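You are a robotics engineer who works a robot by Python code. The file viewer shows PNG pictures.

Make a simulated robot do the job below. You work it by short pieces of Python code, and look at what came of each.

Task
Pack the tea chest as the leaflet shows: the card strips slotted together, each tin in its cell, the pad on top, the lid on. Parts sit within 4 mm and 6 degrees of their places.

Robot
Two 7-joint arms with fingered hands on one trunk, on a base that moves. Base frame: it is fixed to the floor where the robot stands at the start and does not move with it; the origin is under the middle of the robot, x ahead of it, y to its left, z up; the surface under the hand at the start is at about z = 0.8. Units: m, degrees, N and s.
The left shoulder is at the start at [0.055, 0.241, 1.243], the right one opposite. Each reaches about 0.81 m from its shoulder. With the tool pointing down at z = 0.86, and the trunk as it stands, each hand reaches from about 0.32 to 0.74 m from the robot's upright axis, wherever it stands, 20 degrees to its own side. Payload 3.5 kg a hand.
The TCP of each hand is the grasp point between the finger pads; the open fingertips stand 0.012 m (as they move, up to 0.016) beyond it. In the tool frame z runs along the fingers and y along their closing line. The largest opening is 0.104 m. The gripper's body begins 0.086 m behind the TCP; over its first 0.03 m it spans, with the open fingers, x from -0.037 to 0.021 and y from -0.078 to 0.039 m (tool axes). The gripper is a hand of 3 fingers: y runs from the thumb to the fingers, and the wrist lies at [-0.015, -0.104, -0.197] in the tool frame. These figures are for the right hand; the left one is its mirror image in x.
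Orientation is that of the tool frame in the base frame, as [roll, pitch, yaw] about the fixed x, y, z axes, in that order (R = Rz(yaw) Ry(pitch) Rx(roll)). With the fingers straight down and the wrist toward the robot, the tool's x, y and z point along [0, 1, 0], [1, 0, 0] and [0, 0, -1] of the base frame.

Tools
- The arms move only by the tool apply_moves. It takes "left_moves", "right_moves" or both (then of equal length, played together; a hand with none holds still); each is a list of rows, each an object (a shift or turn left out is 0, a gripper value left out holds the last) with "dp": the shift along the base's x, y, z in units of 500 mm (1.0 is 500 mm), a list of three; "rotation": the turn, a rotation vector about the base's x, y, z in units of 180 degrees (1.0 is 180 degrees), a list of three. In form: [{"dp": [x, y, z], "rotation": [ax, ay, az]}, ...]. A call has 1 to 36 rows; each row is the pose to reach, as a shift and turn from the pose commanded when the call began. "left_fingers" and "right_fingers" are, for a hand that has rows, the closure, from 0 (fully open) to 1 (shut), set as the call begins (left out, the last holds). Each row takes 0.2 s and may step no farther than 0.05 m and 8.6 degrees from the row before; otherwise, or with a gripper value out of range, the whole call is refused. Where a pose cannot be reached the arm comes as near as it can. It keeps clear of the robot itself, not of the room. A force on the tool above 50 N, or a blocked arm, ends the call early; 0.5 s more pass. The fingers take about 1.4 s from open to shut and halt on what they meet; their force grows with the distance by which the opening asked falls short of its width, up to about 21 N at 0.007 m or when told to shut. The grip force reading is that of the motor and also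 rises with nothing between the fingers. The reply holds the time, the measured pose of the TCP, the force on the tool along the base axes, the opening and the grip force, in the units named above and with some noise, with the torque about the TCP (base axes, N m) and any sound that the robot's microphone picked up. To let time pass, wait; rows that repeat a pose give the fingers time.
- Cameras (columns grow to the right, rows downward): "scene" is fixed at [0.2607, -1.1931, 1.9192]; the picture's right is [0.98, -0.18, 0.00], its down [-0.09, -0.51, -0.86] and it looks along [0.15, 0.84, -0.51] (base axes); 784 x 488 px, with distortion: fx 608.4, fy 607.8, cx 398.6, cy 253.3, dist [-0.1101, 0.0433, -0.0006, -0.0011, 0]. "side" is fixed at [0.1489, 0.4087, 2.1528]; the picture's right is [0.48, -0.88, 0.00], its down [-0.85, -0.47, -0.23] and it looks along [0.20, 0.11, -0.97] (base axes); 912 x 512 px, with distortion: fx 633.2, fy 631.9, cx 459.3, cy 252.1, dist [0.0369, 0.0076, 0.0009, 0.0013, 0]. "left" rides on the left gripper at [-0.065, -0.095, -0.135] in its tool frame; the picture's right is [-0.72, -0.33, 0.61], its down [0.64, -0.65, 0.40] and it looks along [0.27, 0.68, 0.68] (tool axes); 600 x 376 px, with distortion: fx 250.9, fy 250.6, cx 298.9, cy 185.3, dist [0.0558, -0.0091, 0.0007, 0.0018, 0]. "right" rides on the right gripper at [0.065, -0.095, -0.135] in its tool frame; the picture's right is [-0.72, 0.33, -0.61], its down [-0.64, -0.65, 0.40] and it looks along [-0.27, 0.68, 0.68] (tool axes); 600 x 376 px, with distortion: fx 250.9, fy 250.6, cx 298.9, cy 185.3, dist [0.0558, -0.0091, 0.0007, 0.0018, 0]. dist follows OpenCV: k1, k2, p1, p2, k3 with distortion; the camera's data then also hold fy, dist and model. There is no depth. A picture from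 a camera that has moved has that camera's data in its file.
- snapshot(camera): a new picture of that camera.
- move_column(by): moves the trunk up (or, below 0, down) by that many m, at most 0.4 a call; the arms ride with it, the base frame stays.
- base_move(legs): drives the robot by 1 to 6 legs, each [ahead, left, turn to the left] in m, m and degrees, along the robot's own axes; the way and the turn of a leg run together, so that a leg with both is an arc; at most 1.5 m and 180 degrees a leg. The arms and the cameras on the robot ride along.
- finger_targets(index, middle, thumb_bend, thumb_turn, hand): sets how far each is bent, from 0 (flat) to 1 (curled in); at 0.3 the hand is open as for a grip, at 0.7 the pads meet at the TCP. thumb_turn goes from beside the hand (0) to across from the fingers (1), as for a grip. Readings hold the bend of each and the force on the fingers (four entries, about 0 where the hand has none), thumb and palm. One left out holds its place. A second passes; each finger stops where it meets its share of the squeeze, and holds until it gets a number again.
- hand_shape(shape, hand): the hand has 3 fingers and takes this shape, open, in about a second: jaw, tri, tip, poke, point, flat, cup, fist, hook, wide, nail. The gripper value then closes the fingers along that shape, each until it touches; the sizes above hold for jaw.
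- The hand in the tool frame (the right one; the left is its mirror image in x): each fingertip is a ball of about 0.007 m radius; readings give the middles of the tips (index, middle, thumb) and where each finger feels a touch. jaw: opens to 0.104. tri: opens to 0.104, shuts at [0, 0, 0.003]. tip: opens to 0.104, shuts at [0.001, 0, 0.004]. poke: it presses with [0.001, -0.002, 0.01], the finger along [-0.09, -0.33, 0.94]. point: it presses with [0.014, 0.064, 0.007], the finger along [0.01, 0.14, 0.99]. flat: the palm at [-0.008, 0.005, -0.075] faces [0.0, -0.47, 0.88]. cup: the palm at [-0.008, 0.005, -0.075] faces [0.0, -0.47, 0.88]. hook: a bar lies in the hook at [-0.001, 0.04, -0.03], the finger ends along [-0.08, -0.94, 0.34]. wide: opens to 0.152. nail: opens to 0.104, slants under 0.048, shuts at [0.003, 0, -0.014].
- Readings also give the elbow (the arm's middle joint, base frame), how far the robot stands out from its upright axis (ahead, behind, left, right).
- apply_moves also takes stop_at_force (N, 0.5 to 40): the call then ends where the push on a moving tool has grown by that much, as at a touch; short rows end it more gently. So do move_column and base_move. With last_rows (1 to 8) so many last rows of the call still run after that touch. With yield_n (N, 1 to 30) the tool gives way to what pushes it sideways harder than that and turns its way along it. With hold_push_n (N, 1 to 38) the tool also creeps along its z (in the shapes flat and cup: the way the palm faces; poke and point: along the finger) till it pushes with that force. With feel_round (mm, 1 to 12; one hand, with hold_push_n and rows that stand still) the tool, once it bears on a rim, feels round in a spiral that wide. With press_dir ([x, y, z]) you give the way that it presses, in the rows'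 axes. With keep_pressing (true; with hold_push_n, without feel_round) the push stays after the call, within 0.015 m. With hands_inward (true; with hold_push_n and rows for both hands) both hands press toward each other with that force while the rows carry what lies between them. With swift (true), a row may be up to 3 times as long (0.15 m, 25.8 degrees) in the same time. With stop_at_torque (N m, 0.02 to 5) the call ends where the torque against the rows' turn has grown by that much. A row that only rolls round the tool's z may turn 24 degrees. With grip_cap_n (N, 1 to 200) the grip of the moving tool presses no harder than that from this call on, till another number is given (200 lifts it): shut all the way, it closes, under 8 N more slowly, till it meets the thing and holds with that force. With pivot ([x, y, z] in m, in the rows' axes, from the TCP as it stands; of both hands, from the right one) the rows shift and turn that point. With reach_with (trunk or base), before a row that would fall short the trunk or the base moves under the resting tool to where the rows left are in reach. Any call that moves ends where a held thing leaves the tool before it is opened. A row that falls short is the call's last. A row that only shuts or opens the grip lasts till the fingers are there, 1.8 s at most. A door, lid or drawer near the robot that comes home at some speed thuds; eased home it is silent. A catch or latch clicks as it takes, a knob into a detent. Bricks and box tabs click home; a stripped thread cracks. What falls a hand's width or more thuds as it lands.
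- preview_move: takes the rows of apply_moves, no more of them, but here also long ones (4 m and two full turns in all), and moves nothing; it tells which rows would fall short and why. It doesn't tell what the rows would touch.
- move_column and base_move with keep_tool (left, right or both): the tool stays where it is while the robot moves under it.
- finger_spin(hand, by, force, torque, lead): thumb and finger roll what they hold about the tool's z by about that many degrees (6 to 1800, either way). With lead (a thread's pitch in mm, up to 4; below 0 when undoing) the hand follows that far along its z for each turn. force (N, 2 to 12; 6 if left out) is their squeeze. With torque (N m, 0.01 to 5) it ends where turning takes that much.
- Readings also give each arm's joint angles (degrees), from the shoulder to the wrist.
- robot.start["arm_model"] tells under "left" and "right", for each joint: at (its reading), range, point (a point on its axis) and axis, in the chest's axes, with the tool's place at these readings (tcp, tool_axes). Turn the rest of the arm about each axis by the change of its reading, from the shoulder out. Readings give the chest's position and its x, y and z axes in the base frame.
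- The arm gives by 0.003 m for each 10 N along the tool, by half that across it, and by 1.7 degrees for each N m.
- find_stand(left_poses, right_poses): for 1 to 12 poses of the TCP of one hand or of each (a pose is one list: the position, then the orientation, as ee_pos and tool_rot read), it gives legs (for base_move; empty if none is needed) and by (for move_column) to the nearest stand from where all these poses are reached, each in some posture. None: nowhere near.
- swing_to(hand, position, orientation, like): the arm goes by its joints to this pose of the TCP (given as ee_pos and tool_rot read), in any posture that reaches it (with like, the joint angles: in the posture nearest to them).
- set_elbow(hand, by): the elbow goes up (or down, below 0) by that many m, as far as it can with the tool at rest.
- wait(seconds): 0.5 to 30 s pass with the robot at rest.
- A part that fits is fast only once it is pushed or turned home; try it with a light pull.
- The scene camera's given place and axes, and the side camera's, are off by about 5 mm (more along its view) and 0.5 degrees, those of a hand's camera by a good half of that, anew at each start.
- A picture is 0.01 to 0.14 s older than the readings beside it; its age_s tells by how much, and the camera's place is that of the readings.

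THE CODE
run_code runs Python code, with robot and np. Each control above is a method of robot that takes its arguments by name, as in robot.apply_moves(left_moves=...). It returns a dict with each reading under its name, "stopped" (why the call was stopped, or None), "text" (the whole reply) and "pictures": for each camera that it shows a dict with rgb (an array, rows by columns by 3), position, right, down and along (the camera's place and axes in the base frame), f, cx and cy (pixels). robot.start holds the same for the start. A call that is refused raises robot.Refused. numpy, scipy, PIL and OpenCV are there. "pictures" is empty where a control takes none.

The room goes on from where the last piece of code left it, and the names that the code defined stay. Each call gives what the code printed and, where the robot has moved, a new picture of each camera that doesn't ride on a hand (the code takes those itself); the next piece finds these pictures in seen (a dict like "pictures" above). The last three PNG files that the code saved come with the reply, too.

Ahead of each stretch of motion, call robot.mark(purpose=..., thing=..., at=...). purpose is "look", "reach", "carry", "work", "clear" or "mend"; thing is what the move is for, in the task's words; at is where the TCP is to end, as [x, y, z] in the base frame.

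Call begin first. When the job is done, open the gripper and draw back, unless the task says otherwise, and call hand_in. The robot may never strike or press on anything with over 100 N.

Request:
begin()

```text
The code runs in /workdir/runs/start0.
time_s: 0.0
left_ee_pos: [0.1675, 0.5769, 1.1189]
left_tool_rot: [180.0, -0.1, 90.1]
left_ft_force: [0.8, -0.9, 0.6]
left_torque: [-0.01, 0.0, 0.0]
left_grip_width: 0.1036
left_finger_force: 0.0
left_shape: jaw
left_bend: [0.3, 0.3, 0.3, 0.97]
left_finger forces: [0.0, 0.1, 0.0, 0.0, 0.0, 0.0]
left_fingertips: [[-0.006, 0.0581, 0.0036], [0.0107, 0.0587, 0.0042], [0.0003, -0.0587, 0.0017]]
left_joint angles: [-45.6, 44.4, 100.5, 115.3, 93.9, -101.1, -20.1]
left_elbow: [-0.1003, 0.4712, 1.1242]
right_ee_pos: [0.5013, 0.0271, 1.0742]
right_tool_rot: [180.0, 0.0, 89.9]
right_ft_force: [-0.7, 0.7, 0.0]
right_torque: [-0.02, 0.04, 0.0]
right_grip_width: 0.1036
right_finger_force: 0.1
right_shape: jaw
right_bend: [0.3, 0.3, 0.3, 0.97]
right_finger forces: [0.0, 0.0, 0.0, 0.0, 0.0, 0.0]
right_fingertips: [[0.0056, 0.0585, 0.0032], [-0.0107, 0.0589, 0.0038], [-0.0005, -0.0593, 0.0016]]
right_joint angles: [51.4, -18.7, -32.9, 97.4, -11.7, -114.7, 31.0]
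right_elbow: [0.2738, -0.1272, 1.064]
trunk travel left (down, up): [-0.339, 0.415]
robot x, y, heading: [-0.0039, -0.0017, -0.1]
stands out: [0.578, 0.24, 0.638, 0.307]
chest position: [0.0359, 0.0004, 1.2457]
chest axes: [[0.9951, 0.0, -0.0985], [0.0, 1.0, 0.0], [0.0985, 0.0, 0.9951]]
at 0 s; pictures: scene, side
```

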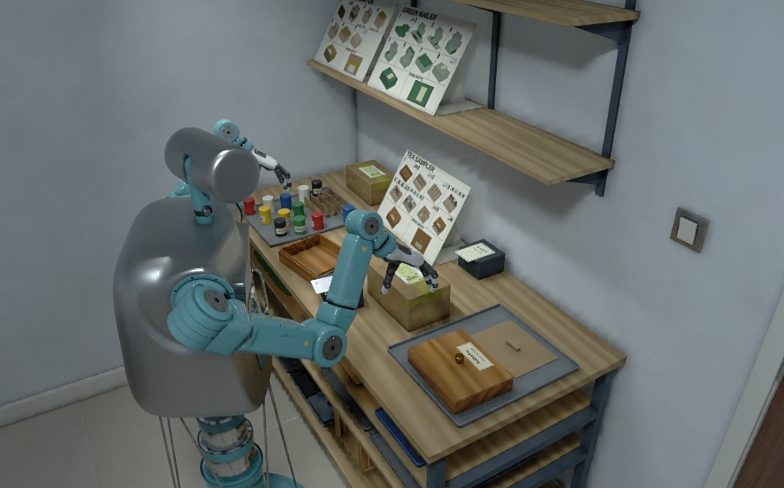

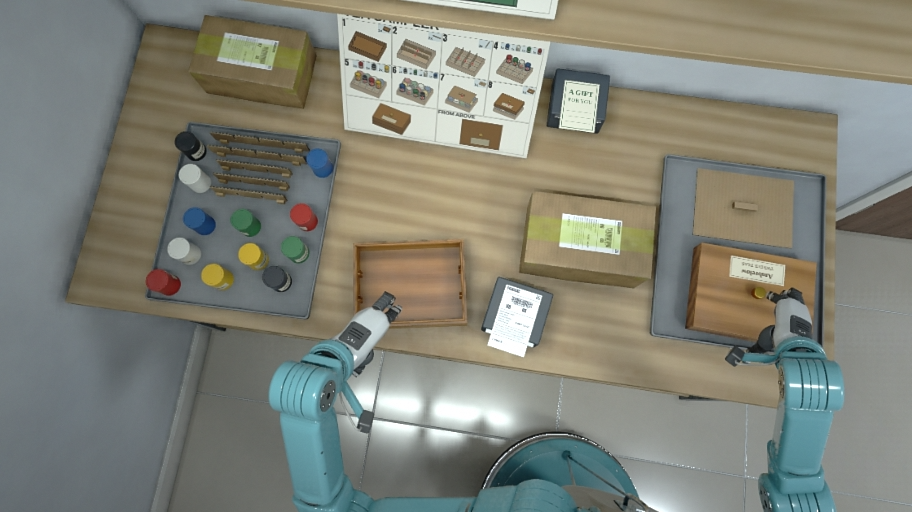

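```python
import cv2, json, pickle
from PIL import Image
print(robot.start.keys())
P={}
for c in ['scene','side','left','right']:
    r=robot.snapshot(camera=c)
    print(r.keys())
    p=r['pictures'][c]
    P[c]=p
    print(c,{k:(v if k!='rgb' else v.shape) for k,v in p.items()})
def save(name,rgb,box=None,s=1):
    im=rgb if box is None else rgb[box[1]:box[3],box[0]:box[2]]
    im=cv2.resize(np.ascontiguousarray(im),None,fx=s,fy=s,interpolation=cv2.INTER_CUBIC)
    Image.fromarray(im.astype(np.uint8)).save(name)
save('a.png',P['side']['rgb'],(320,0,570,170),5)
save('b.png',P['left']['rgb'],None,2)
save('c.png',P['right']['rgb'],None,2)
print(robot.start['arm_model'])
```

```text
dict_keys(['stopped', 'text', 'time_s', 'left_ee_pos', 'left_tool_rot', 'left_ft_force', 'left_torque', 'left_grip_width', 'left_finger_force', 'left_shape', 'left_bend', 'left_finger forces', 'left_fingertips', 'left_joint angles', 'left_elbow', 'right_ee_pos', 'right_tool_rot', 'right_ft_force', 'right_torque', 'right_grip_width', 'right_finger_force', 'right_shape', 'right_bend', 'right_finger forces', 'right_fingertips', 'right_joint angles', 'right_elbow', 'trunk travel left (down, up)', 'robot x, y, heading', 'stands out', 'chest position', 'chest axes', 'pictures', 'arm_model'])
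dict_keys(['stopped', 'text', 'taken', 'pictures'])
scene {'position': array([ 0.2607, -1.1931,  1.9192]), 'right': array([ 0.9839, -0.1785,  0.    ]), 'down': array([-0.0917, -0.5053, -0.8581]), 'along': array([ 0.1532,  0.8443, -0.5136]), 'f': 608.4, 'cx': 398.6, 'cy': 253.3, 'fy': 607.8, 'dist': array([-0.1101,  0.0433, -0.0006, -0.0011,  0.    ]), 'model': 'radial', 'age_s': 0.035, 'rgb': (488, 784, 3)}
dict_keys(['stopped', 'text', 'taken', 'pictures'])
side {'position': array([0.1489, 0.4087, 2.1528]), 'right': array([ 0.4836, -0.8753,  0.    ]), 'down': array([-0.851 , -0.4702, -0.2338]), 'along': array([ 0.2046,  0.1131, -0.9723]), 'f': 633.2, 'cx': 459.3, 'cy': 252.1, 'fy': 631.9, 'dist': array([0.0369, 0.0076, 0.0009, 0.0013, 0.    ]), 'model': 'radial', 'age_s': 0.031, 'rgb': (512, 912, 3)}
dict_keys(['stopped', 'text', 'taken', 'pictures'])
left {'position': array([0.0737, 0.5129, 1.2557]), 'right': array([-0.3256, -0.7186, -0.6146]), 'down': array([-0.6527,  0.6411, -0.4038]), 'along': array([ 0.6841,  0.2696, -0.6777]), 'f': 250.9, 'cx': 298.9, 'cy': 185.3, 'fy': 250.6, 'dist': array([ 0.0558, -0.0091,  0.0007,  0.0018,  0.    ]), 'model': 'radial', 'age_s': 0.029, 'rgb': (376, 600, 3)}
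dict_keys(['stopped', 'text', 'taken', 'pictures'])
right {'position': array([0.4058, 0.0919, 1.209 ]), 'right': array([ 0.3279, -0.719 ,  0.6128]), 'down': array([-0.6519, -0.6416, -0.404 ]), 'along': array([ 0.6837, -0.267 , -0.6792]), 'f': 250.9, 'cx': 298.9, 'cy': 185.3, 'fy': 250.6, 'dist': array([ 0.0558, -0.0091,  0.0007,  0.0018,  0.    ]), 'model': 'radial', 'age_s': 0.045, 'rgb': (376, 600, 3)}
{'left': {'at': [-45.57, 44.39, 100.49, 115.29, 93.9, -101.14, -20.05], 'range': [[-66.0, 170.0], [-23.0, 147.0], [-147.0, 147.0], [2.0, 144.0], [-164.0, 164.0], [-115.0, 115.0], [-172.0, 172.0]], 'point': [[0.02, 0.1735, 0.0], [0.02, 0.2405, 0.0], [-0.0262, 0.3038, -0.0453], [-0.1235, 0.4717, -0.1333], [-0.0835, 0.5285, -0.0705], [0.02, 0.5921, 0.0746], [0.0573, 0.5921, 0.0342]], 'axis': [[0.0, -1.0, 0.0], [0.7, 0.0, -0.7141], [0.5103, -0.6995, 0.5002], [0.7793, 0.1301, -0.613], [-0.5469, -0.3364, -0.7666], [0.2522, -0.9394, 0.2323], [-0.6775, -0.0001, 0.7355]], 'slides': [False, False, False, False, False, False, False], 'tcp': [0.1434, 0.5771, -0.1114], 'tool_axes': [[0.0, 1.0, 0.0001], [0.9951, 0.0, 0.0985], [0.0985, 0.0001, -0.9951]]}, 'right': {'at': [51.39, -18.71, -32.88, 97.45, -11.66, -114.75, 31.01], 'range': [[-66.0, 170.0], [-23.0, 147.0], [-147.0, 147.0], [2.0, 144.0], [-164.0, 164.0], [-115.0, 115.0], [-172.0, 172.0]], 'point': [[0.02, -0.1735, 0.0], [0.02, -0.2405, 0.0], [0.087, -0.2115, -0.0535], [0.2544, -0.129, -0.1563], [0.3026, -0.0762, -0.0959], [0.3573, 0.0124, 0.0622], [0.3945, 0.0125, 0.0217]], 'axis': [[0.0, -1.0, 0.0], [-0.6241, 0.0, -0.7814], [0.7401, 0.3208, -0.5911], [0.5494, -0.7954, 0.2561], [0.2888, 0.4683, 0.835], [0.3795, -0.8567, 0.3493], [0.6774, 0.0001, -0.7356]], 'slides': [False, False, False, False, False, False, False], 'tcp': [0.4806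, 0.0276, -0.1238], 'tool_axes': [[-0.0006, 1.0, -0.0003], [0.9952, 0.0006, 0.0983], [0.0983, -0.0003, -0.9952]]}}
at 0 s; pictures: a.png, b.png, c.png
```

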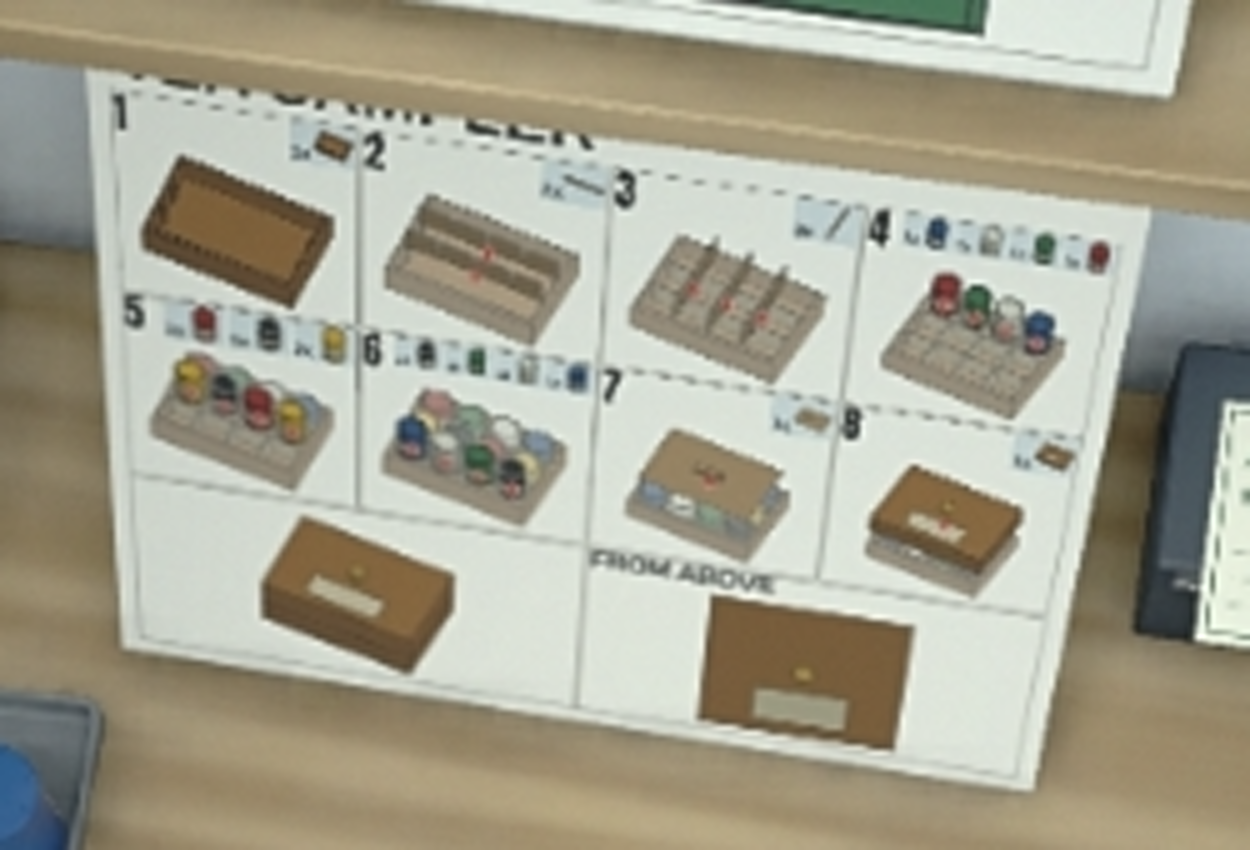

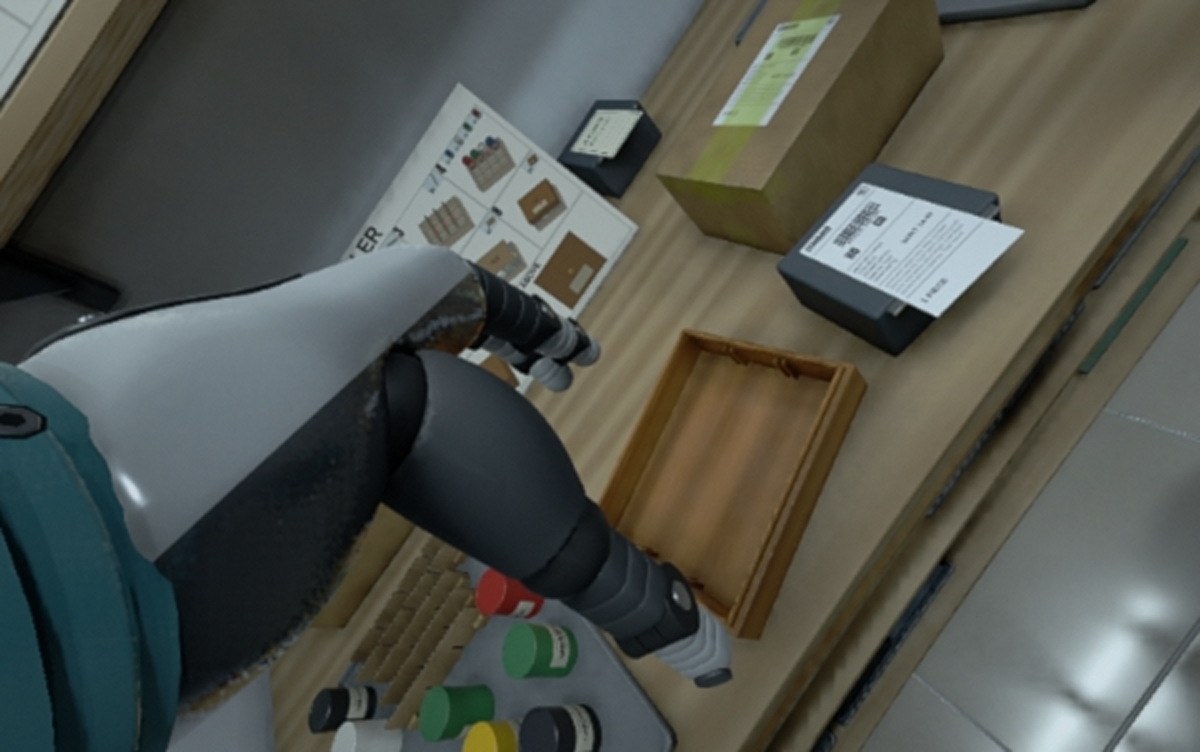

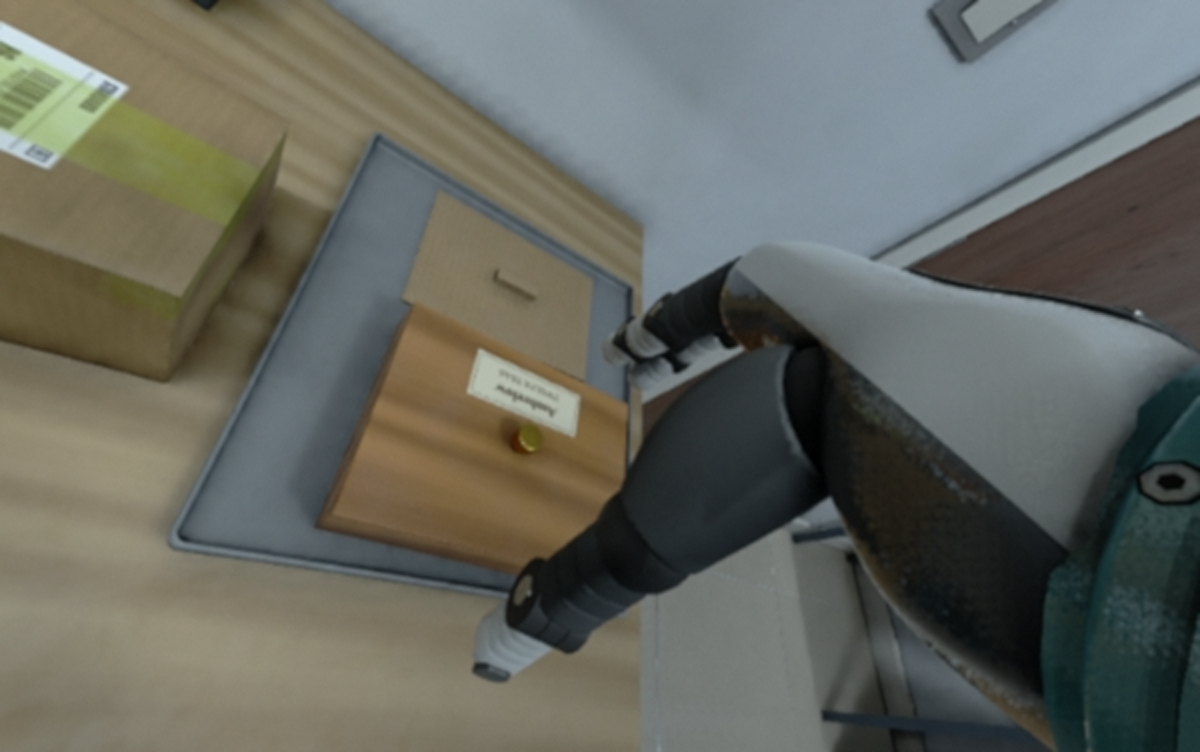

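```python
def snap(c,n=6):
    acc=None
    for i in range(n):
        p=robot.snapshot(camera=c)['pictures'][c]
        a=p['rgb'].astype(np.float32)
        acc=a if acc is None else acc+a
    p=dict(p); p['rgb']=np.clip(acc/n+0.5,0,255).astype(np.uint8); p['rgbf']=acc/n
    return p
S0={c:snap(c,16) for c in ['scene','side','left','right']}
pickle.dump(S0,open('S0.pkl','wb'))
save('a.png',S0['side']['rgb'],(130,110,360,330),5)
save('b.png',S0['side']['rgb'],(335,220,495,345),8)
save('c.png',S0['scene']['rgb'],(220,140,490,310),5)
```

```text
at 0 s; pictures: a.png, b.png, c.png
```

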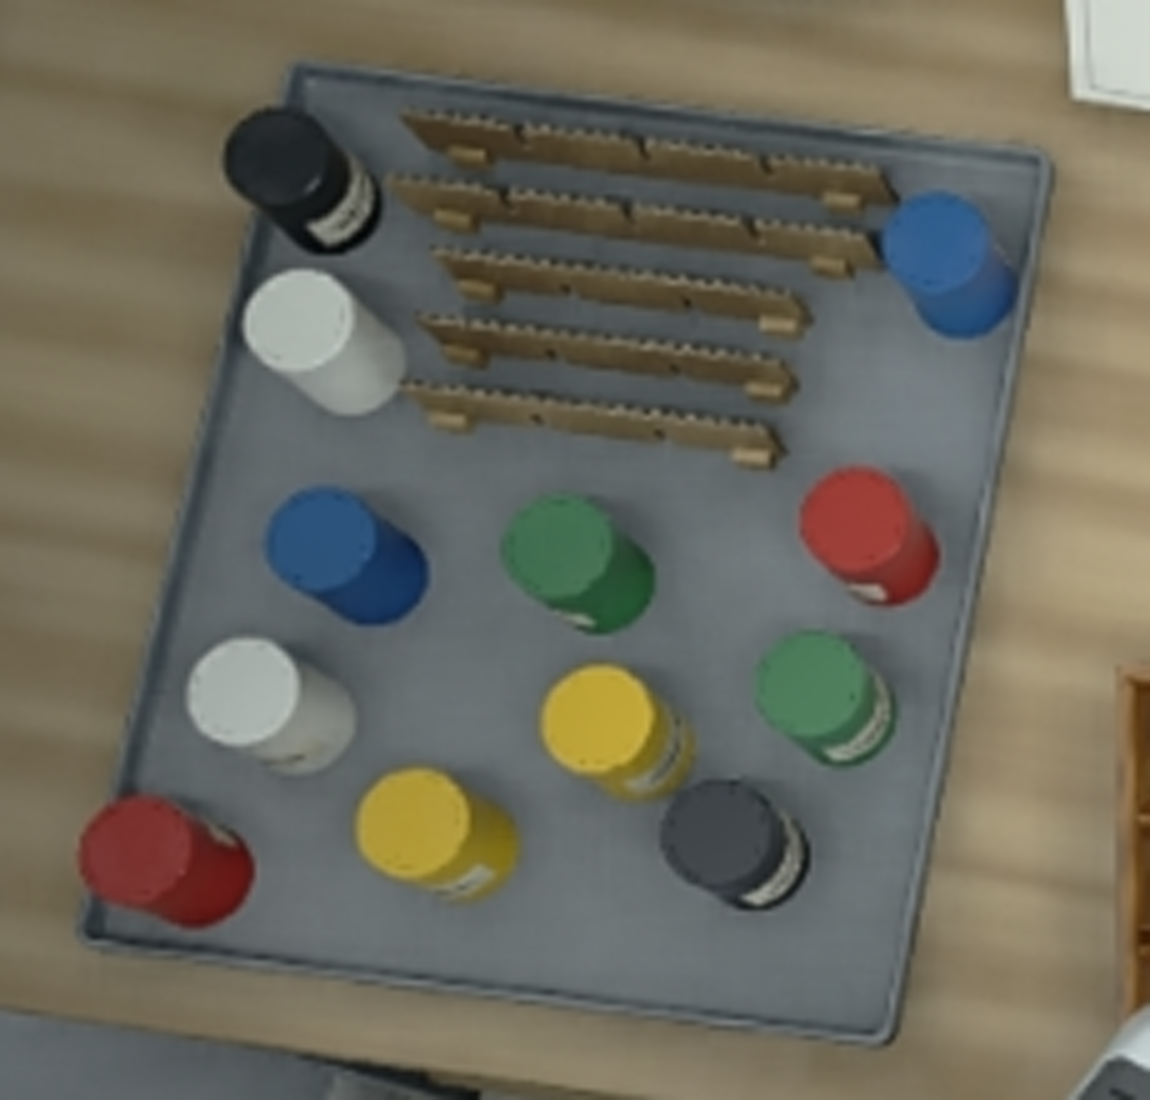

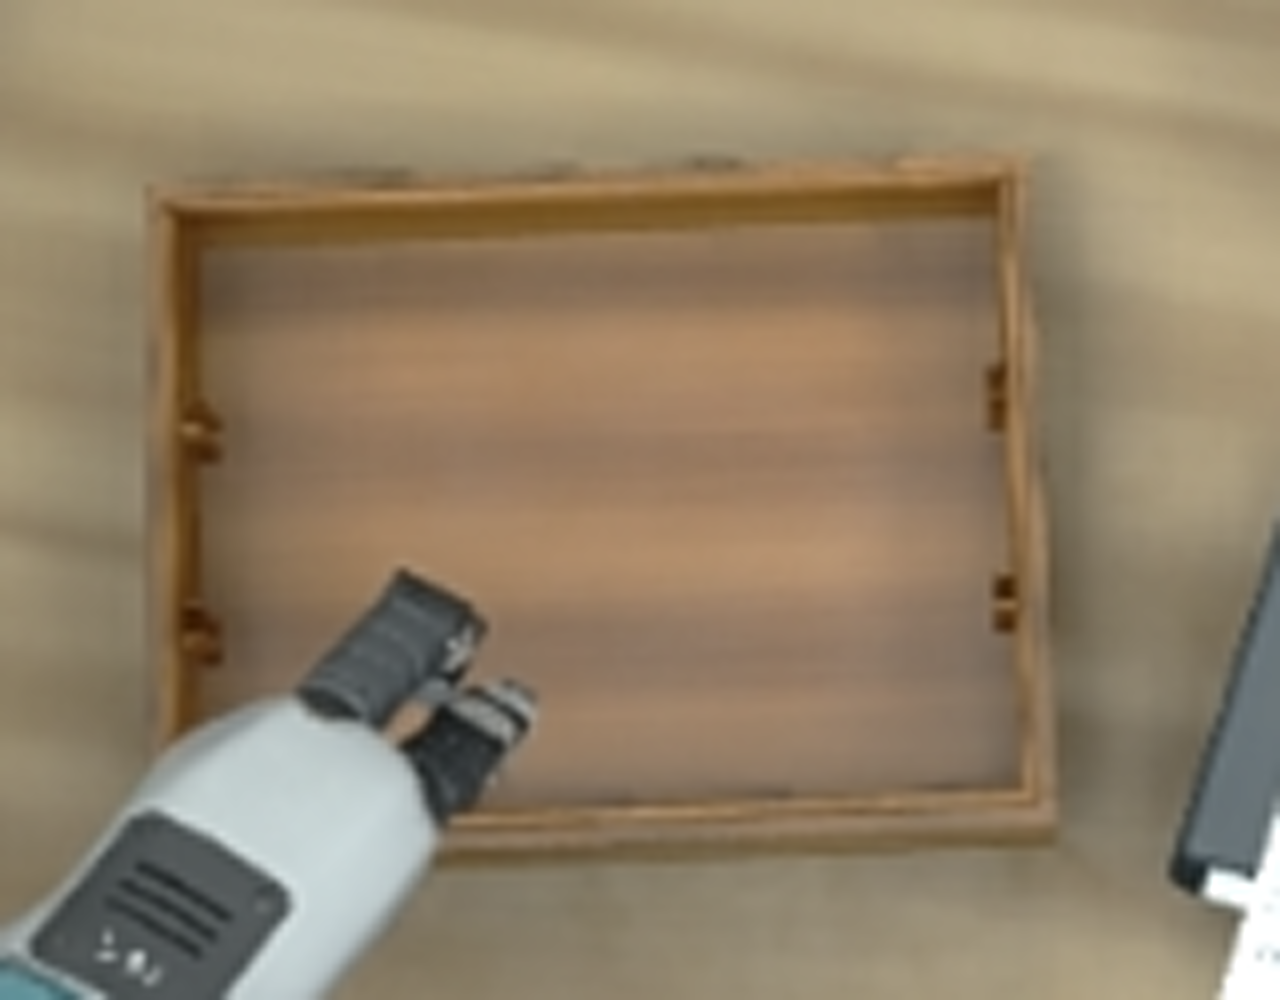

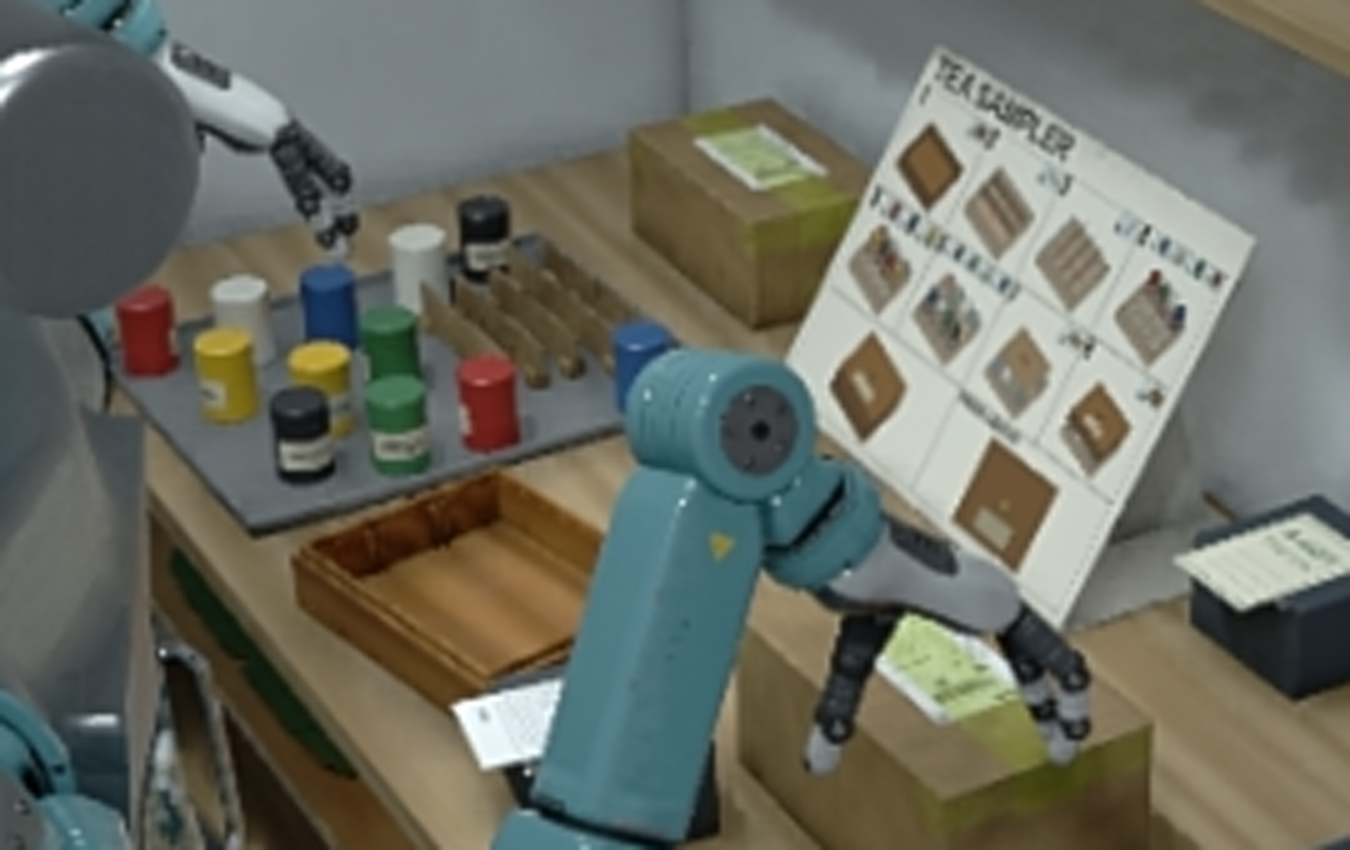

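```python
from scipy.spatial.transform import Rotation as Rot
from scipy.optimize import least_squares
def K(p): return np.array([[p['f'],0,p['cx']],[0,p.get('fy',p['f']),p['cy']],[0,0,1.]])
def Rc(p):
    M=np.stack([p['right'],p['down'],p['along']]).astype(float)
    U,_,V=np.linalg.svd(M); return U@V
def ray(p,uv):
    uv=np.array(uv,float).reshape(-1,1,2)
    n=cv2.undistortPointsIter(uv,K(p),np.array(p['dist'],float),None,None,(cv2.TERM_CRITERIA_COUNT|cv2.TERM_CRITERIA_EPS,50,1e-9)).reshape(-1,2)
    d=np.c_[n,np.ones(len(n))]@Rc(p)
    return d/np.linalg.norm(d,axis=1,keepdims=True)
def onz(p,uv,z):
    d=ray(p,uv); t=(z-p['position'][2])/d[:,2]
    return (p['position']+d*t[:,None]).squeeze()
def proj(p,X):
    X=np.array(X,float).reshape(-1,3)
    c=(X-p['position'])@Rc(p).T
    x=c[:,0]/c[:,2]; y=c[:,1]/c[:,2]
    k1,k2,p1,p2,k3=p['dist']; r2=x*x+y*y
    rad=1+k1*r2+k2*r2*r2+k3*r2**3
    xd=x*rad+2*p1*x*y+p2*(r2+2*x*x); yd=y*rad+p1*(r2+2*y*y)+2*p2*x*y
    return np.c_[p['f']*xd+p['cx'],p.get('fy',p['f'])*yd+p['cy']].squeeze()
def tri(obs):
    A=np.zeros((3,3));b=np.zeros(3)
    for p,uv in obs:
        d=ray(p,uv)[0]; M=np.eye(3)-np.outer(d,d); A+=M;b+=M@p['position']
    X=np.linalg.solve(A,b)
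    return X,[np.round(proj(p,X)-np.array(uv),1) for p,uv in obs]
def cp(box,s,u,v): # enlarged px -> original px
    return (box[0]+(u+0.5)/s-0.5, box[1]+(v+0.5)/s-0.5)
np.set_printoptions(precision=4,suppress=True,linewidth=150)
sd,sc,lf,rt=S0['side'],S0['scene'],S0['left'],S0['right']
A=lambda u,v:cp((130,110),5,u,v); B=lambda u,v:cp((335,220),8,u,v); C=lambda u,v:cp((220,140),5,u,v); L=lambda u,v:cp((0,0),2,u,v)
tins={'r1':((137,850),(145,295),None),'w1':((244,692),(240,288),None),'y1':((413,822),(223,341),None),'k1':((717,833),(300,401),(548,722)),
'y2':((598,718),(319,355),(488,738)),'g1':((812,684),(396,390),(520,650)),'r2':((853,518),(487,366),(490,592)),'g2':((558,548),(389,320),(437,712)),'b1':((321,539),(328,277),None),'w2':((298,320),(417,237),None),'k2':((276,158),(484,207),(321,710)),'b2':((937,241),(643,335),None)}
for k,(a,c,l) in tins.items():
    print(k,*tri([(sd,A(*a)),(sc,C(*c))]), '' if l is None else tri([(sd,A(*a)),(sc,C(*c)),(lf,L(*l))]))
print('chest far-left',tri([(sd,B(150,190)),(sc,C(497,470))]))
print('chest far-right',tri([(sd,B(1026,155)),(lf,L(685,330))]))
print('chest near-right',tri([(sd,B(1056,818)),(lf,L(853,366))]))
print('tray near right',tri([(sd,A(888,1042)),(sc,C(254,532))]))
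for uv in [(68,303),(778,405),(837,114),(145,26)]: print(onz(sd,uv,0.8))
```

```text
r1 [0.0641 1.0765 0.8606] [array([-1.1,  1.8]), array([ 1.1, -0.1])] 
w1 [0.1402 1.0773 0.8599] [array([-1.1,  2. ]), array([ 1.2, -0.2])] 
y1 [0.1276 0.9853 0.8585] [array([-1.2,  2.1]), array([ 1.2, -0.2])] 
k1 [0.185  0.8731 0.8581] [array([-0.9,  1.7]), array([ 1. , -0.2])] (array([0.1883, 0.8666, 0.8597]), [array([2.4, 1.7]), array([1.9, 0.2]), array([-2.7,  6.1])])
y2 [0.2015 0.942  0.8612] [array([-1.1,  2. ]), array([ 1.2, -0.2])] (array([0.2048, 0.9363, 0.8625]), [array([1.9, 1.8]), array([2.1, 0.1]), array([-2.4,  5.7])])
g1 [0.2575 0.8718 0.8614] [array([-0.9,  1.8]), array([ 1.1, -0.2])] (array([0.2578, 0.8712, 0.8619]), [array([-0.6,  1.8]), array([ 1.2, -0.3]), array([-0. ,  0.5])])
r2 [0.3274 0.8949 0.8637] [array([-0.8,  1.7]), array([ 1. , -0.3])] (array([0.3276, 0.8941, 0.8643]), [array([-0.5,  1.7]), array([ 1.1, -0.3]), array([-0.1,  0.4])])
g2 [0.2564 0.9987 0.8588] [array([-0.9,  1.7]), array([ 1. , -0.2])] (array([0.2575, 0.9968, 0.8604]), [array([-0.1,  1.5]), array([ 1.3, -0.4]), array([-0.1,  1.5])])
b1 [0.2109 1.088  0.8586] [array([-1.1,  2. ]), array([ 1.1, -0.2])] 
w2 [0.2868 1.1517 0.8595] [array([-1.2,  2.3]), array([ 1.3, -0.3])] 
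k2 [0.3449 1.2023 0.8597] [array([-1.,  2.]), array([ 1.1, -0.3])] (array([0.3461, 1.1982, 0.8637]), [array([0.1, 1.7]), array([ 1.4, -0.8]), array([0.3, 1.6])])
b2 [0.4512 0.9308 0.8618] [array([-0.9,  1.9]), array([ 1.1, -0.4])] 
chest far-left (array([0.3266, 0.7679, 0.8429]), [array([-1.1,  2.3]), array([ 1.5, -0.4])])
chest far-right (array([0.4552, 0.5673, 0.8357]), [array([0.8, 0.5]), array([-0.8,  0.6])])
chest near-right (array([0.3018, 0.474 , 0.834 ]), [array([0.8, 0.9]), array([-1.6,  0.5])])
tray near right (array([0.145 , 0.78  , 0.8015]), [array([-0.9,  1.7]), array([ 1.1, -0.2])])
[-0.0666  1.2415  0.8   ]
[ 0.4669 -0.1615  0.8   ]
[ 1.134  -0.0297  0.8   ]
[0.5569 1.4867 0.8   ]
at 0 s; pictures: none, as the robot has not moved
```

```python
hd=np.radians(20.8); ev=np.array([np.cos(hd),np.sin(hd),0]); eu=np.array([-np.sin(hd),np.cos(hd),0])
def vu(X): X=np.array(X); return np.array([X@ev,X@eu,X[2]])
for n,o in {'mailer corner':[(sd,(555,19)),(sc,(433,115))],'leaflet BR':[(sd,(527,157.5)),(sc,C(1062,630))],'leaflet BL':[(sd,(344.5,129.5)),(sc,C(783,365))],'table BR':[(sd,(837,114)),(sc,(626,357))],'table FR':[(sd,(778,405)),(sc,(427,459))],
  'knob':[(sd,(760,293)),(sc,(459.5,356)),(rt,(265,218.5))],'tab':[(sd,(744.5,205)),(sc,(513,345)),(rt,(258,140))]}.items():
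    X,r=tri(o); print(n,X,vu(X),r)
X,r=tri([(sc,C(940,46)),(sc,C(940,46))]) if False else (None,None)
print('leaflet TR',tri([(sc,C(1254,238)),(lf,L(459,84))]))
print('table BL',vu(onz(sd,(145,26),0.8)),'FL',vu(onz(sd,(68,303),0.8)))
print('wall floor',[vu(onz(sd,uv,0.0)) for uv in [(165,500),(205,335)]])
print('base rim',[onz(sd,uv,0.15) for uv in [(560,433),(484,490),(635,490)]],[onz(sd,uv,0.3) for uv in [(560,433),(484,490),(635,490)]])
TR=tri([(sc,C(1254,238)),(lf,L(459,84))])[0]; BR=tri([(sd,(527,157.5)),(sc,C(1062,630))])[0]; BL=tri([(sd,(344.5,129.5)),(sc,C(783,365))])[0]
def rect(p,O,ex,ey,w,h,res):
    xs,ys=np.meshgrid(np.arange(0,w,res),np.arange(0,h,res))
    X=O+xs[...,None]*ex+ys[...,None]*ey
    uv=proj(p,X.reshape(-1,3)).reshape(*xs.shape,2).astype(np.float32)
    return np.clip(cv2.remap(p.get('rgbf',p['rgb']).astype(np.float32),uv[...,0],uv[...,1],cv2.INTER_CUBIC),0,255).astype(np.uint8)
ex=(BR-BL);w=np.linalg.norm(ex);ex/=w; ey=BR-TR;h=np.linalg.norm(ey);ey/=h
print(w,h,ex,ey)
Image.fromarray(rect(sd,BL-ey*h,ex,ey,w,h,0.00028)).save('a.png')
save('b.png',sd['rgb'],(640,140,850,360),5)
save('c.png',lf['rgb'],(150,240,400,376),5)
```

```text
mailer corner [0.686  0.5501 1.3389] [0.8366 0.2706 1.3389] [array([-1.1,  2.3]), array([ 0.9, -0.6])]
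leaflet BR [0.6957 0.5378 0.8058] [0.8413 0.2557 0.8058] [array([-0.8,  1.6]), array([ 1.1, -0.5])]
leaflet BL [0.5544 0.9283 0.8251] [0.8479 0.671  0.8251] [array([ 0.3, -0.6]), array([-0.4,  0.1])]
table BR [ 1.1299 -0.029   0.7999] [ 1.046  -0.4284  0.7999] [array([-1. ,  1.3]), array([ 1. , -0.6])]
table FR [ 0.5011 -0.2015  0.7071] [ 0.3969 -0.3663  0.7071] [array([ 2.5, -4.9]), array([-4.6,  1.5])]
knob [ 0.6373 -0.0156  0.8707] [ 0.5902 -0.2409  0.8707] [array([-1.3,  0.3]), array([0.1, 0.1]), array([ 1.3, -0.2])]
tab [0.8241 0.0704 0.8129] [ 0.7954 -0.2268  0.8129] [array([-1.5,  0.7]), array([ 1. , -0.8]), array([0.5, 1. ])]
leaflet TR (array([0.8261, 0.5825, 1.0696]), [array([-0. ,  0.1]), array([-0.2, -0.1])])
table BL [1.0486 1.192  0.8   ] FL [0.3786 1.1842 0.8   ]
wall floor [array([-0.1321,  1.2089,  0.    ]), array([0.3909, 1.2108, 0.    ])]
base rim [array([0.2236, 0.1017, 0.15  ]), array([-0.0307,  0.2262,  0.15  ]), array([ 0.1871, -0.1631,  0.15  ])] [array([0.218 , 0.1247, 0.3   ]), array([-0.0173,  0.2399,  0.3   ]), array([ 0.1843, -0.1203,  0.3   ])]
0.4157881784249232 0.2976676698643337 [ 0.3399 -0.9393 -0.0464] [-0.4381 -0.1502 -0.8863]
at 0 s; pictures: a.png, b.png, c.png
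```

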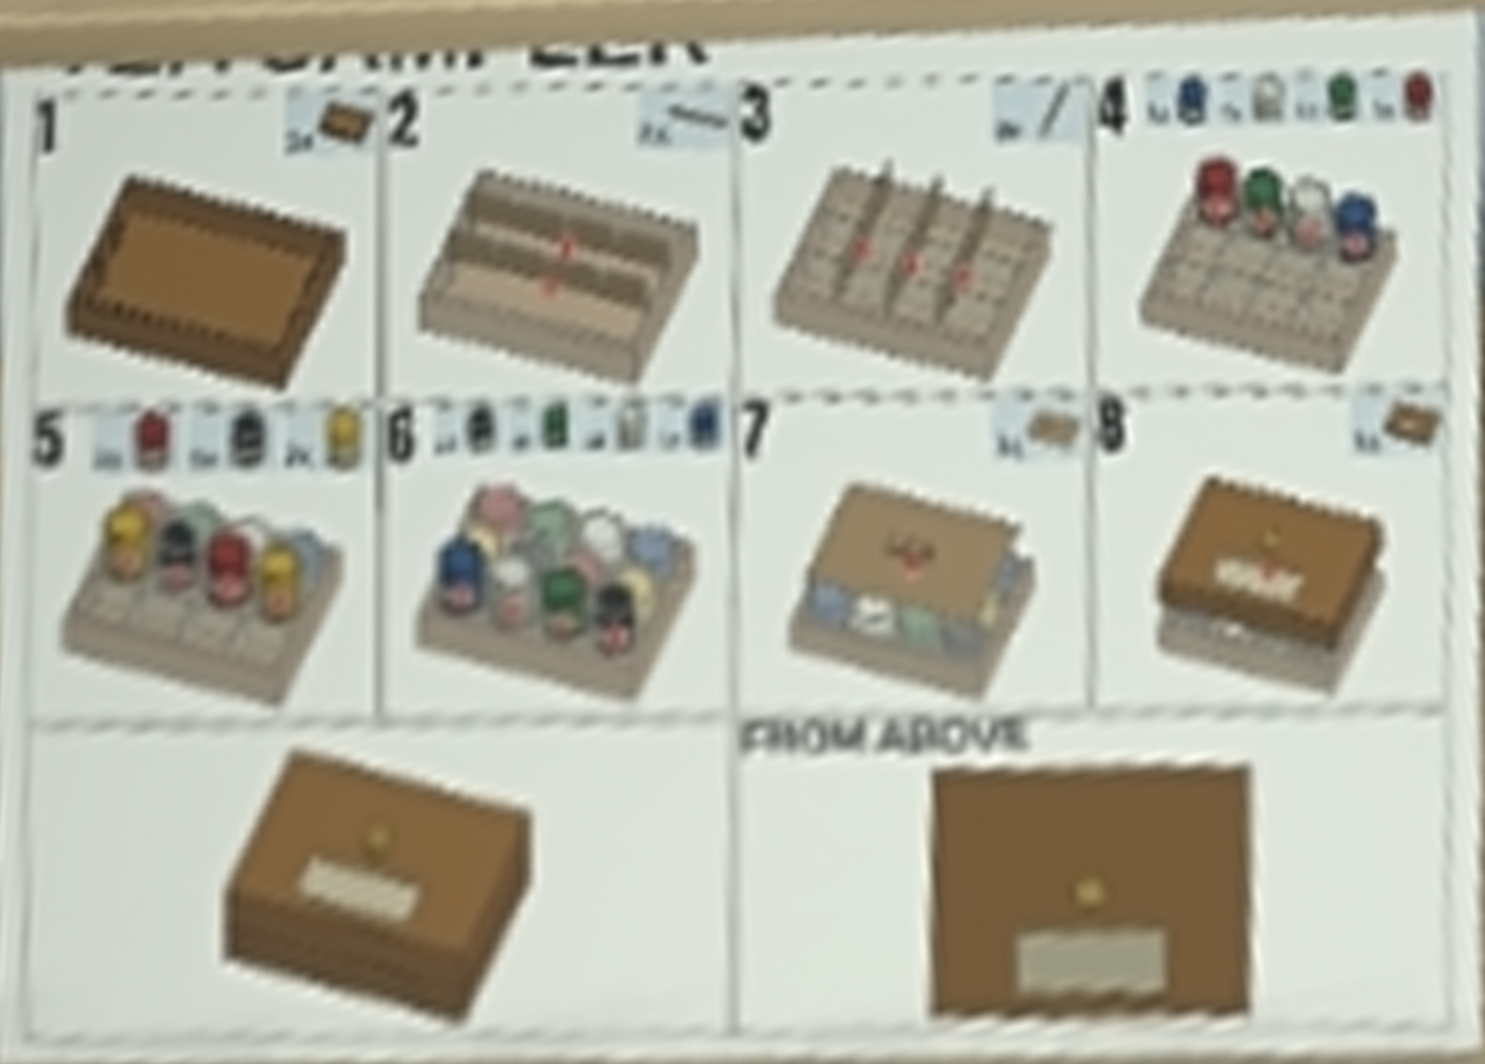

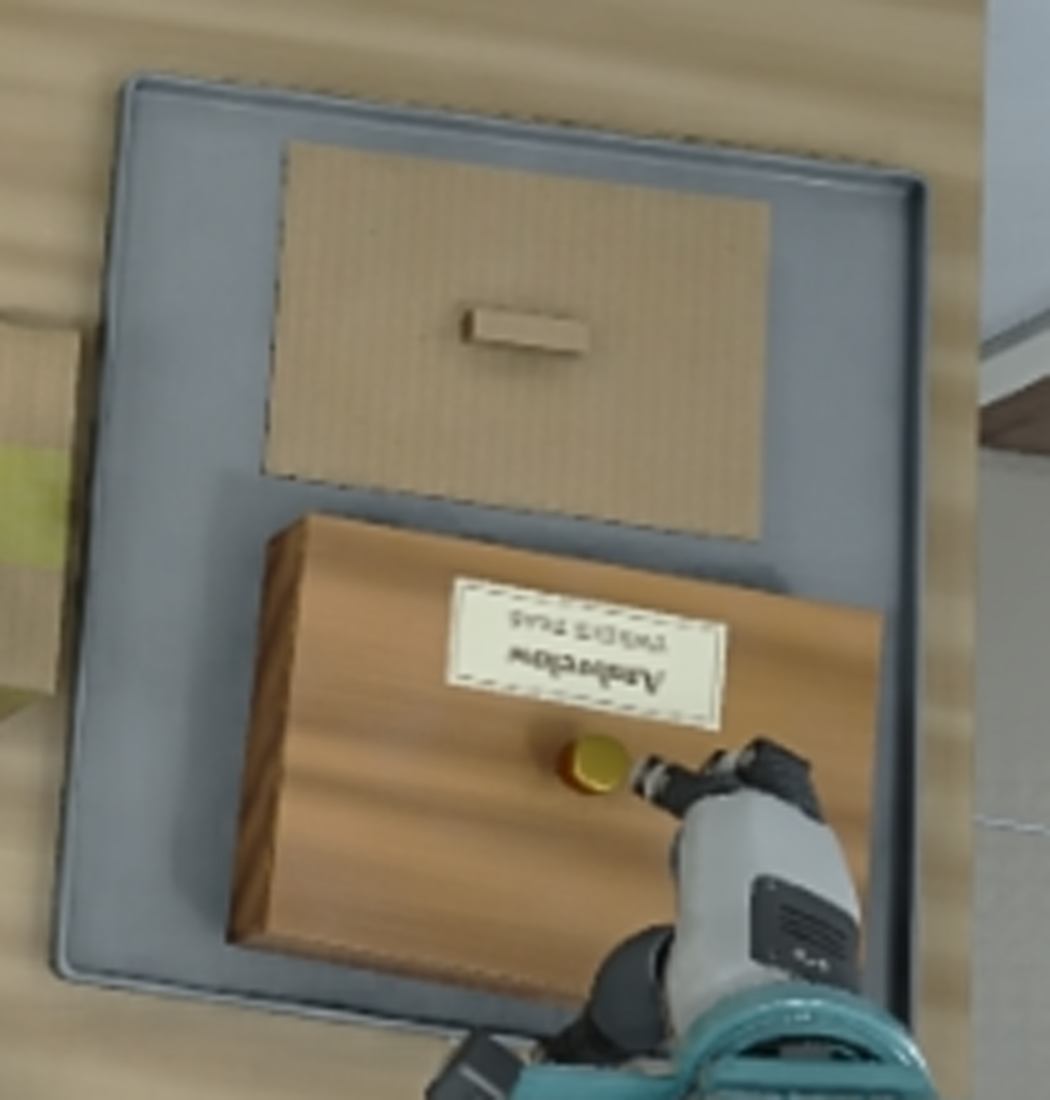

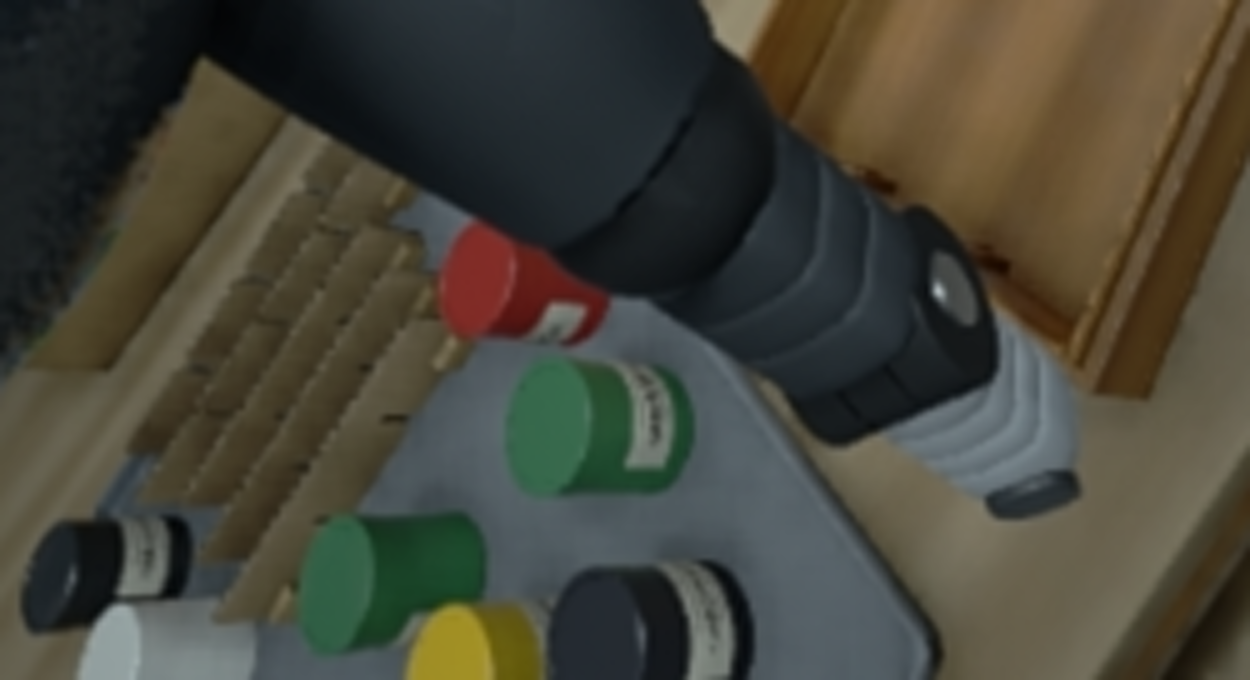

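```python
AM=robot.start['arm_model']
def fk(hand,q,full=False):
    m=AM[hand]; R=np.eye(3); t=np.zeros(3); pts=[]
    for i in range(7):
        a=np.array(m['axis'][i]); a=a/np.linalg.norm(a); p=np.array(m['point'][i])
        pts.append(R@p+t)
        Ri=Rot.from_rotvec(a*np.radians(q[i]-m['at'][i])).as_matrix()
        t=R@(p-Ri@p)+t; R=R@Ri
    T=R@np.array(m['tcp'])+t; Rt=R@np.array(m['tool_axes']).T
    return (T,Rt,np.array(pts)) if full else (T,Rt)
def Rz(d): return Rot.from_euler('z',d,degrees=True).as_matrix()
def Rtool(h): return Rot.from_euler('xyz',[180,0,90+h],degrees=True).as_matrix()   # h = heading of tool y
CP0=np.array([0.0398,0.002,1.2457]); CA0=np.array(robot.start['chest axes']).T
def ik(hand,pos,R,stand,q0,dz=0):
    Rb=Rz(stand[2]); cp_=np.array([stand[0],stand[1],dz])+Rb@CP0; Ca=Rb@CA0
    pl=Ca.T@(np.array(pos)-cp_); Rl=Ca.T@R
    rg=np.array(AM[hand]['range'])
    def f(q):
        T,Rt=fk(hand,q)
        return np.r_[(T-pl)*1000,Rot.from_matrix(Rt@Rl.T).as_rotvec()*300,(q-q0)*0.004]
    r=least_squares(f,np.clip(q0,rg[:,0]+1,rg[:,1]-1),bounds=(rg[:,0],rg[:,1]))
    T,Rt,pts=fk(hand,r.x,True)
    return r.x,np.linalg.norm(r.fun[:6]),(Ca@pts.T).T+cp_
def W(v,u,z=0): return ev*v+eu*u+np.array([0,0,z])
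T,Rt,pts=fk('left',AM['left']['at'],True); print(np.linalg.norm(pts[3]-pts[1]),np.linalg.norm(pts[5]-pts[3]))
targets={'L1':(W(0.79,0.855,0.828),21),'k2':([0.345,1.2,0.85],40),'w2':([0.287,1.15,0.85],30),'b2':([0.451,0.931,0.85],0),'r1':([0.064,1.076,0.85],20),'k1':([0.185,0.873,0.85],0),
 'c_long':([0.31,0.62,0.83],30),'c_short':([0.335,0.57,0.83],-60),'c_fr':([0.30,0.52,0.85],-15),'c_fl':([0.22,0.665,0.85],-15),'c_br':([0.40,0.575,0.85],-15),'c_fr_hi':([0.30,0.52,0.93],-15),'c_fr2':([0.30,0.52,0.85],75)}
q0=np.array([20,20,0,80,0,-60,0.])
for st in [(0.07,0.6,21),(0.07,0.62,12),(0.07,0.58,30)]:
    s=W(st[0],st[1]); stand=(s[0],s[1],st[2]); print(st,s)
    for n,(p,h) in targets.items():
        q,e,pts=ik('left',p,Rtool(h),stand,q0)
        print('  ',n,np.round(q),round(e,1),'elbow',vu(pts[3]).round(2))
lp=[list(map(float,p))+[180,0,90+h] for n,(p,h) in targets.items() if n!='c_fr2']
r=robot.find_stand(left_poses=lp); print(r)
```

```text
0.30300920778088575 0.2798407046875061
(0.07, 0.6, 21) [-0.1476  0.5858  0.    ]
   L1 [ 69.   4. -14.  11.  15. -36.  -1.] 14.1 elbow [0.41 0.86 1.13]
   k2 [ 57.  14.   2.  37.   2. -52.   8.] 0.0 elbow [0.37 0.92 1.08]
   w2 [ 36.  16.   3.  73.  11. -67.   1.] 0.0 elbow [0.3  0.93 1.01]
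   b2 [ 59.  -7.  -5.  34.   9. -51. -16.] 0.0 elbow [0.39 0.8  1.09]
   r1 [-12.  23.  21. 123.  32. -73.  -5.] 0.0 elbow [0.07 0.97 0.97]
   k1 [  4.  12. -17. 123.  11. -80.   2.] 0.0 elbow [0.15 0.9  0.95]
   c_long [ 30. -23. -54.  68. -26. -85.  66.] 0.0 elbow [0.26 0.7  1.01]
   c_short [ 42. -23. -38.  52.  31. -65. -42.] 0.0 elbow [0.31 0.71 1.04]
   c_fr [ 33. -23. -61.  70.  -4. -70.  31.] 0.0 elbow [0.27 0.7  1.01]
   c_fl [  8.  -8. -40. 110.  -7. -79.   2.] 0.0 elbow [0.16 0.78 0.95]
   c_br [ 61. -23. -74.  41.  28. -51.  34.] 0.0 elbow [0.35 0.7  1.1 ]
   c_fr_hi [ 42. -23. -62.  79.   3. -84.  33.] 0.0 elbow [0.3  0.7  1.04]
   c_fr2 [  59.  -23.  -90.   65.   29. -106.  137.] 96.7 elbow [0.34 0.7  1.09]
(0.07, 0.62, 12) [-0.1547  0.6044  0.    ]
   L1 [ 53.  10.   1.  41.   6. -51.   1.] 0.0 elbow [0.41 0.87 1.06]
   k2 [ 42.  20.   9.  59.   4. -62.  11.] 0.0 elbow [0.37 0.93 1.03]
   w2 [ 24.  21.  11.  85.  13. -71.   5.] 0.0 elbow [0.3  0.94 0.99]
   b2 [ 47.   2.  -6.  56.  11. -61.  -9.] 0.0 elbow [0.39 0.82 1.04]
   r1 [-23.  16.  32. 129.  32. -72.  -5.] 0.0 elbow [0.07 0.97 0.98]
   k1 [ -4.  13. -11. 129.   8. -80.   6.] 0.0 elbow [0.16 0.92 0.95]
   c_long [ 25. -23. -43.  73. -36. -86.  63.] 0.0 elbow [0.25 0.7  1.  ]
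   c_short [ 36. -20. -28.  62.  22. -69. -41.] 0.0 elbow [0.31 0.71 1.02]
   c_fr [ 27. -23. -49.  75. -14. -72.  27.] 0.0 elbow [0.26 0.7  1.  ]
   c_fl [  5.  -7. -37. 114. -11. -80.   6.] 0.0 elbow [0.18 0.8  0.95]
   c_br [ 44. -23. -38.  53.  -3. -61.  19.] 0.0 elbow [0.33 0.69 1.05]
   c_fr_hi [ 35. -23. -52.  84.  -8. -87.  29.] 0.0 elbow [0.29 0.69 1.02]
   c_fr2 [  63.  -23.  -90.   58.   35. -107.  142.] 76.1 elbow [0.37 0.67 1.1 ]
(0.07, 0.58, 30) [-0.1405  0.5671  0.    ]
   L1 [ 70.  -2. -32.  11.  28. -33.   0.] 47.4 elbow [0.37 0.85 1.13]
   k2 [ 71.   6.  -7.  11.   4. -38.   8.] 22.0 elbow [0.37 0.9  1.14]
   w2 [ 47.   8.  -1.  56.  10. -61.  -4.] 0.0 elbow [0.3  0.91 1.04]
   b2 [ 71. -12. -32.  11.  35. -38. -17.] 20.9 elbow [0.37 0.79 1.14]
   r1 [  0.  25.   9. 115.  32. -74.  -6.] 0.0 elbow [0.07 0.96 0.97]
   k1 [ 11.   9. -22. 115.  14. -80.  -3.] 0.0 elbow [0.14 0.87 0.95]
   c_long [ 40. -23. -71.  63. -10. -84.  73.] 0.0 elbow [0.27 0.71 1.03]
   c_short [ 64. -23. -87.  38.  81. -45. -38.] 0.1 elbow [0.34 0.72 1.1 ]
   c_fr [ 48. -23. -81.  66.  15. -65.  42.] 0.0 elbow [0.29 0.72 1.05]
   c_fl [ 11. -10. -44. 105.  -3. -79.  -2.] 0.0 elbow [0.15 0.76 0.95]
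   c_br [ 66. -23. -90.  46.  39. -46.  38.] 24.4 elbow [0.34 0.72 1.11]
   c_fr_hi [ 57. -23. -79.  75.  22. -77.  45.] 0.0 elbow [0.32 0.72 1.08]
   c_fr2 [  54.  -23.  -90.   70.   20. -105.  131.] 115.2 elbow [0.31 0.72 1.07]
{'stopped': None, 'text': 'legs: [[-0.075, 0.525, 0.0]]\nby: 0.0', 'legs': [[-0.075, 0.525, 0.0]], 'by': 0.0, 'pictures': {}}
at 0 s; pictures: scene, side
```

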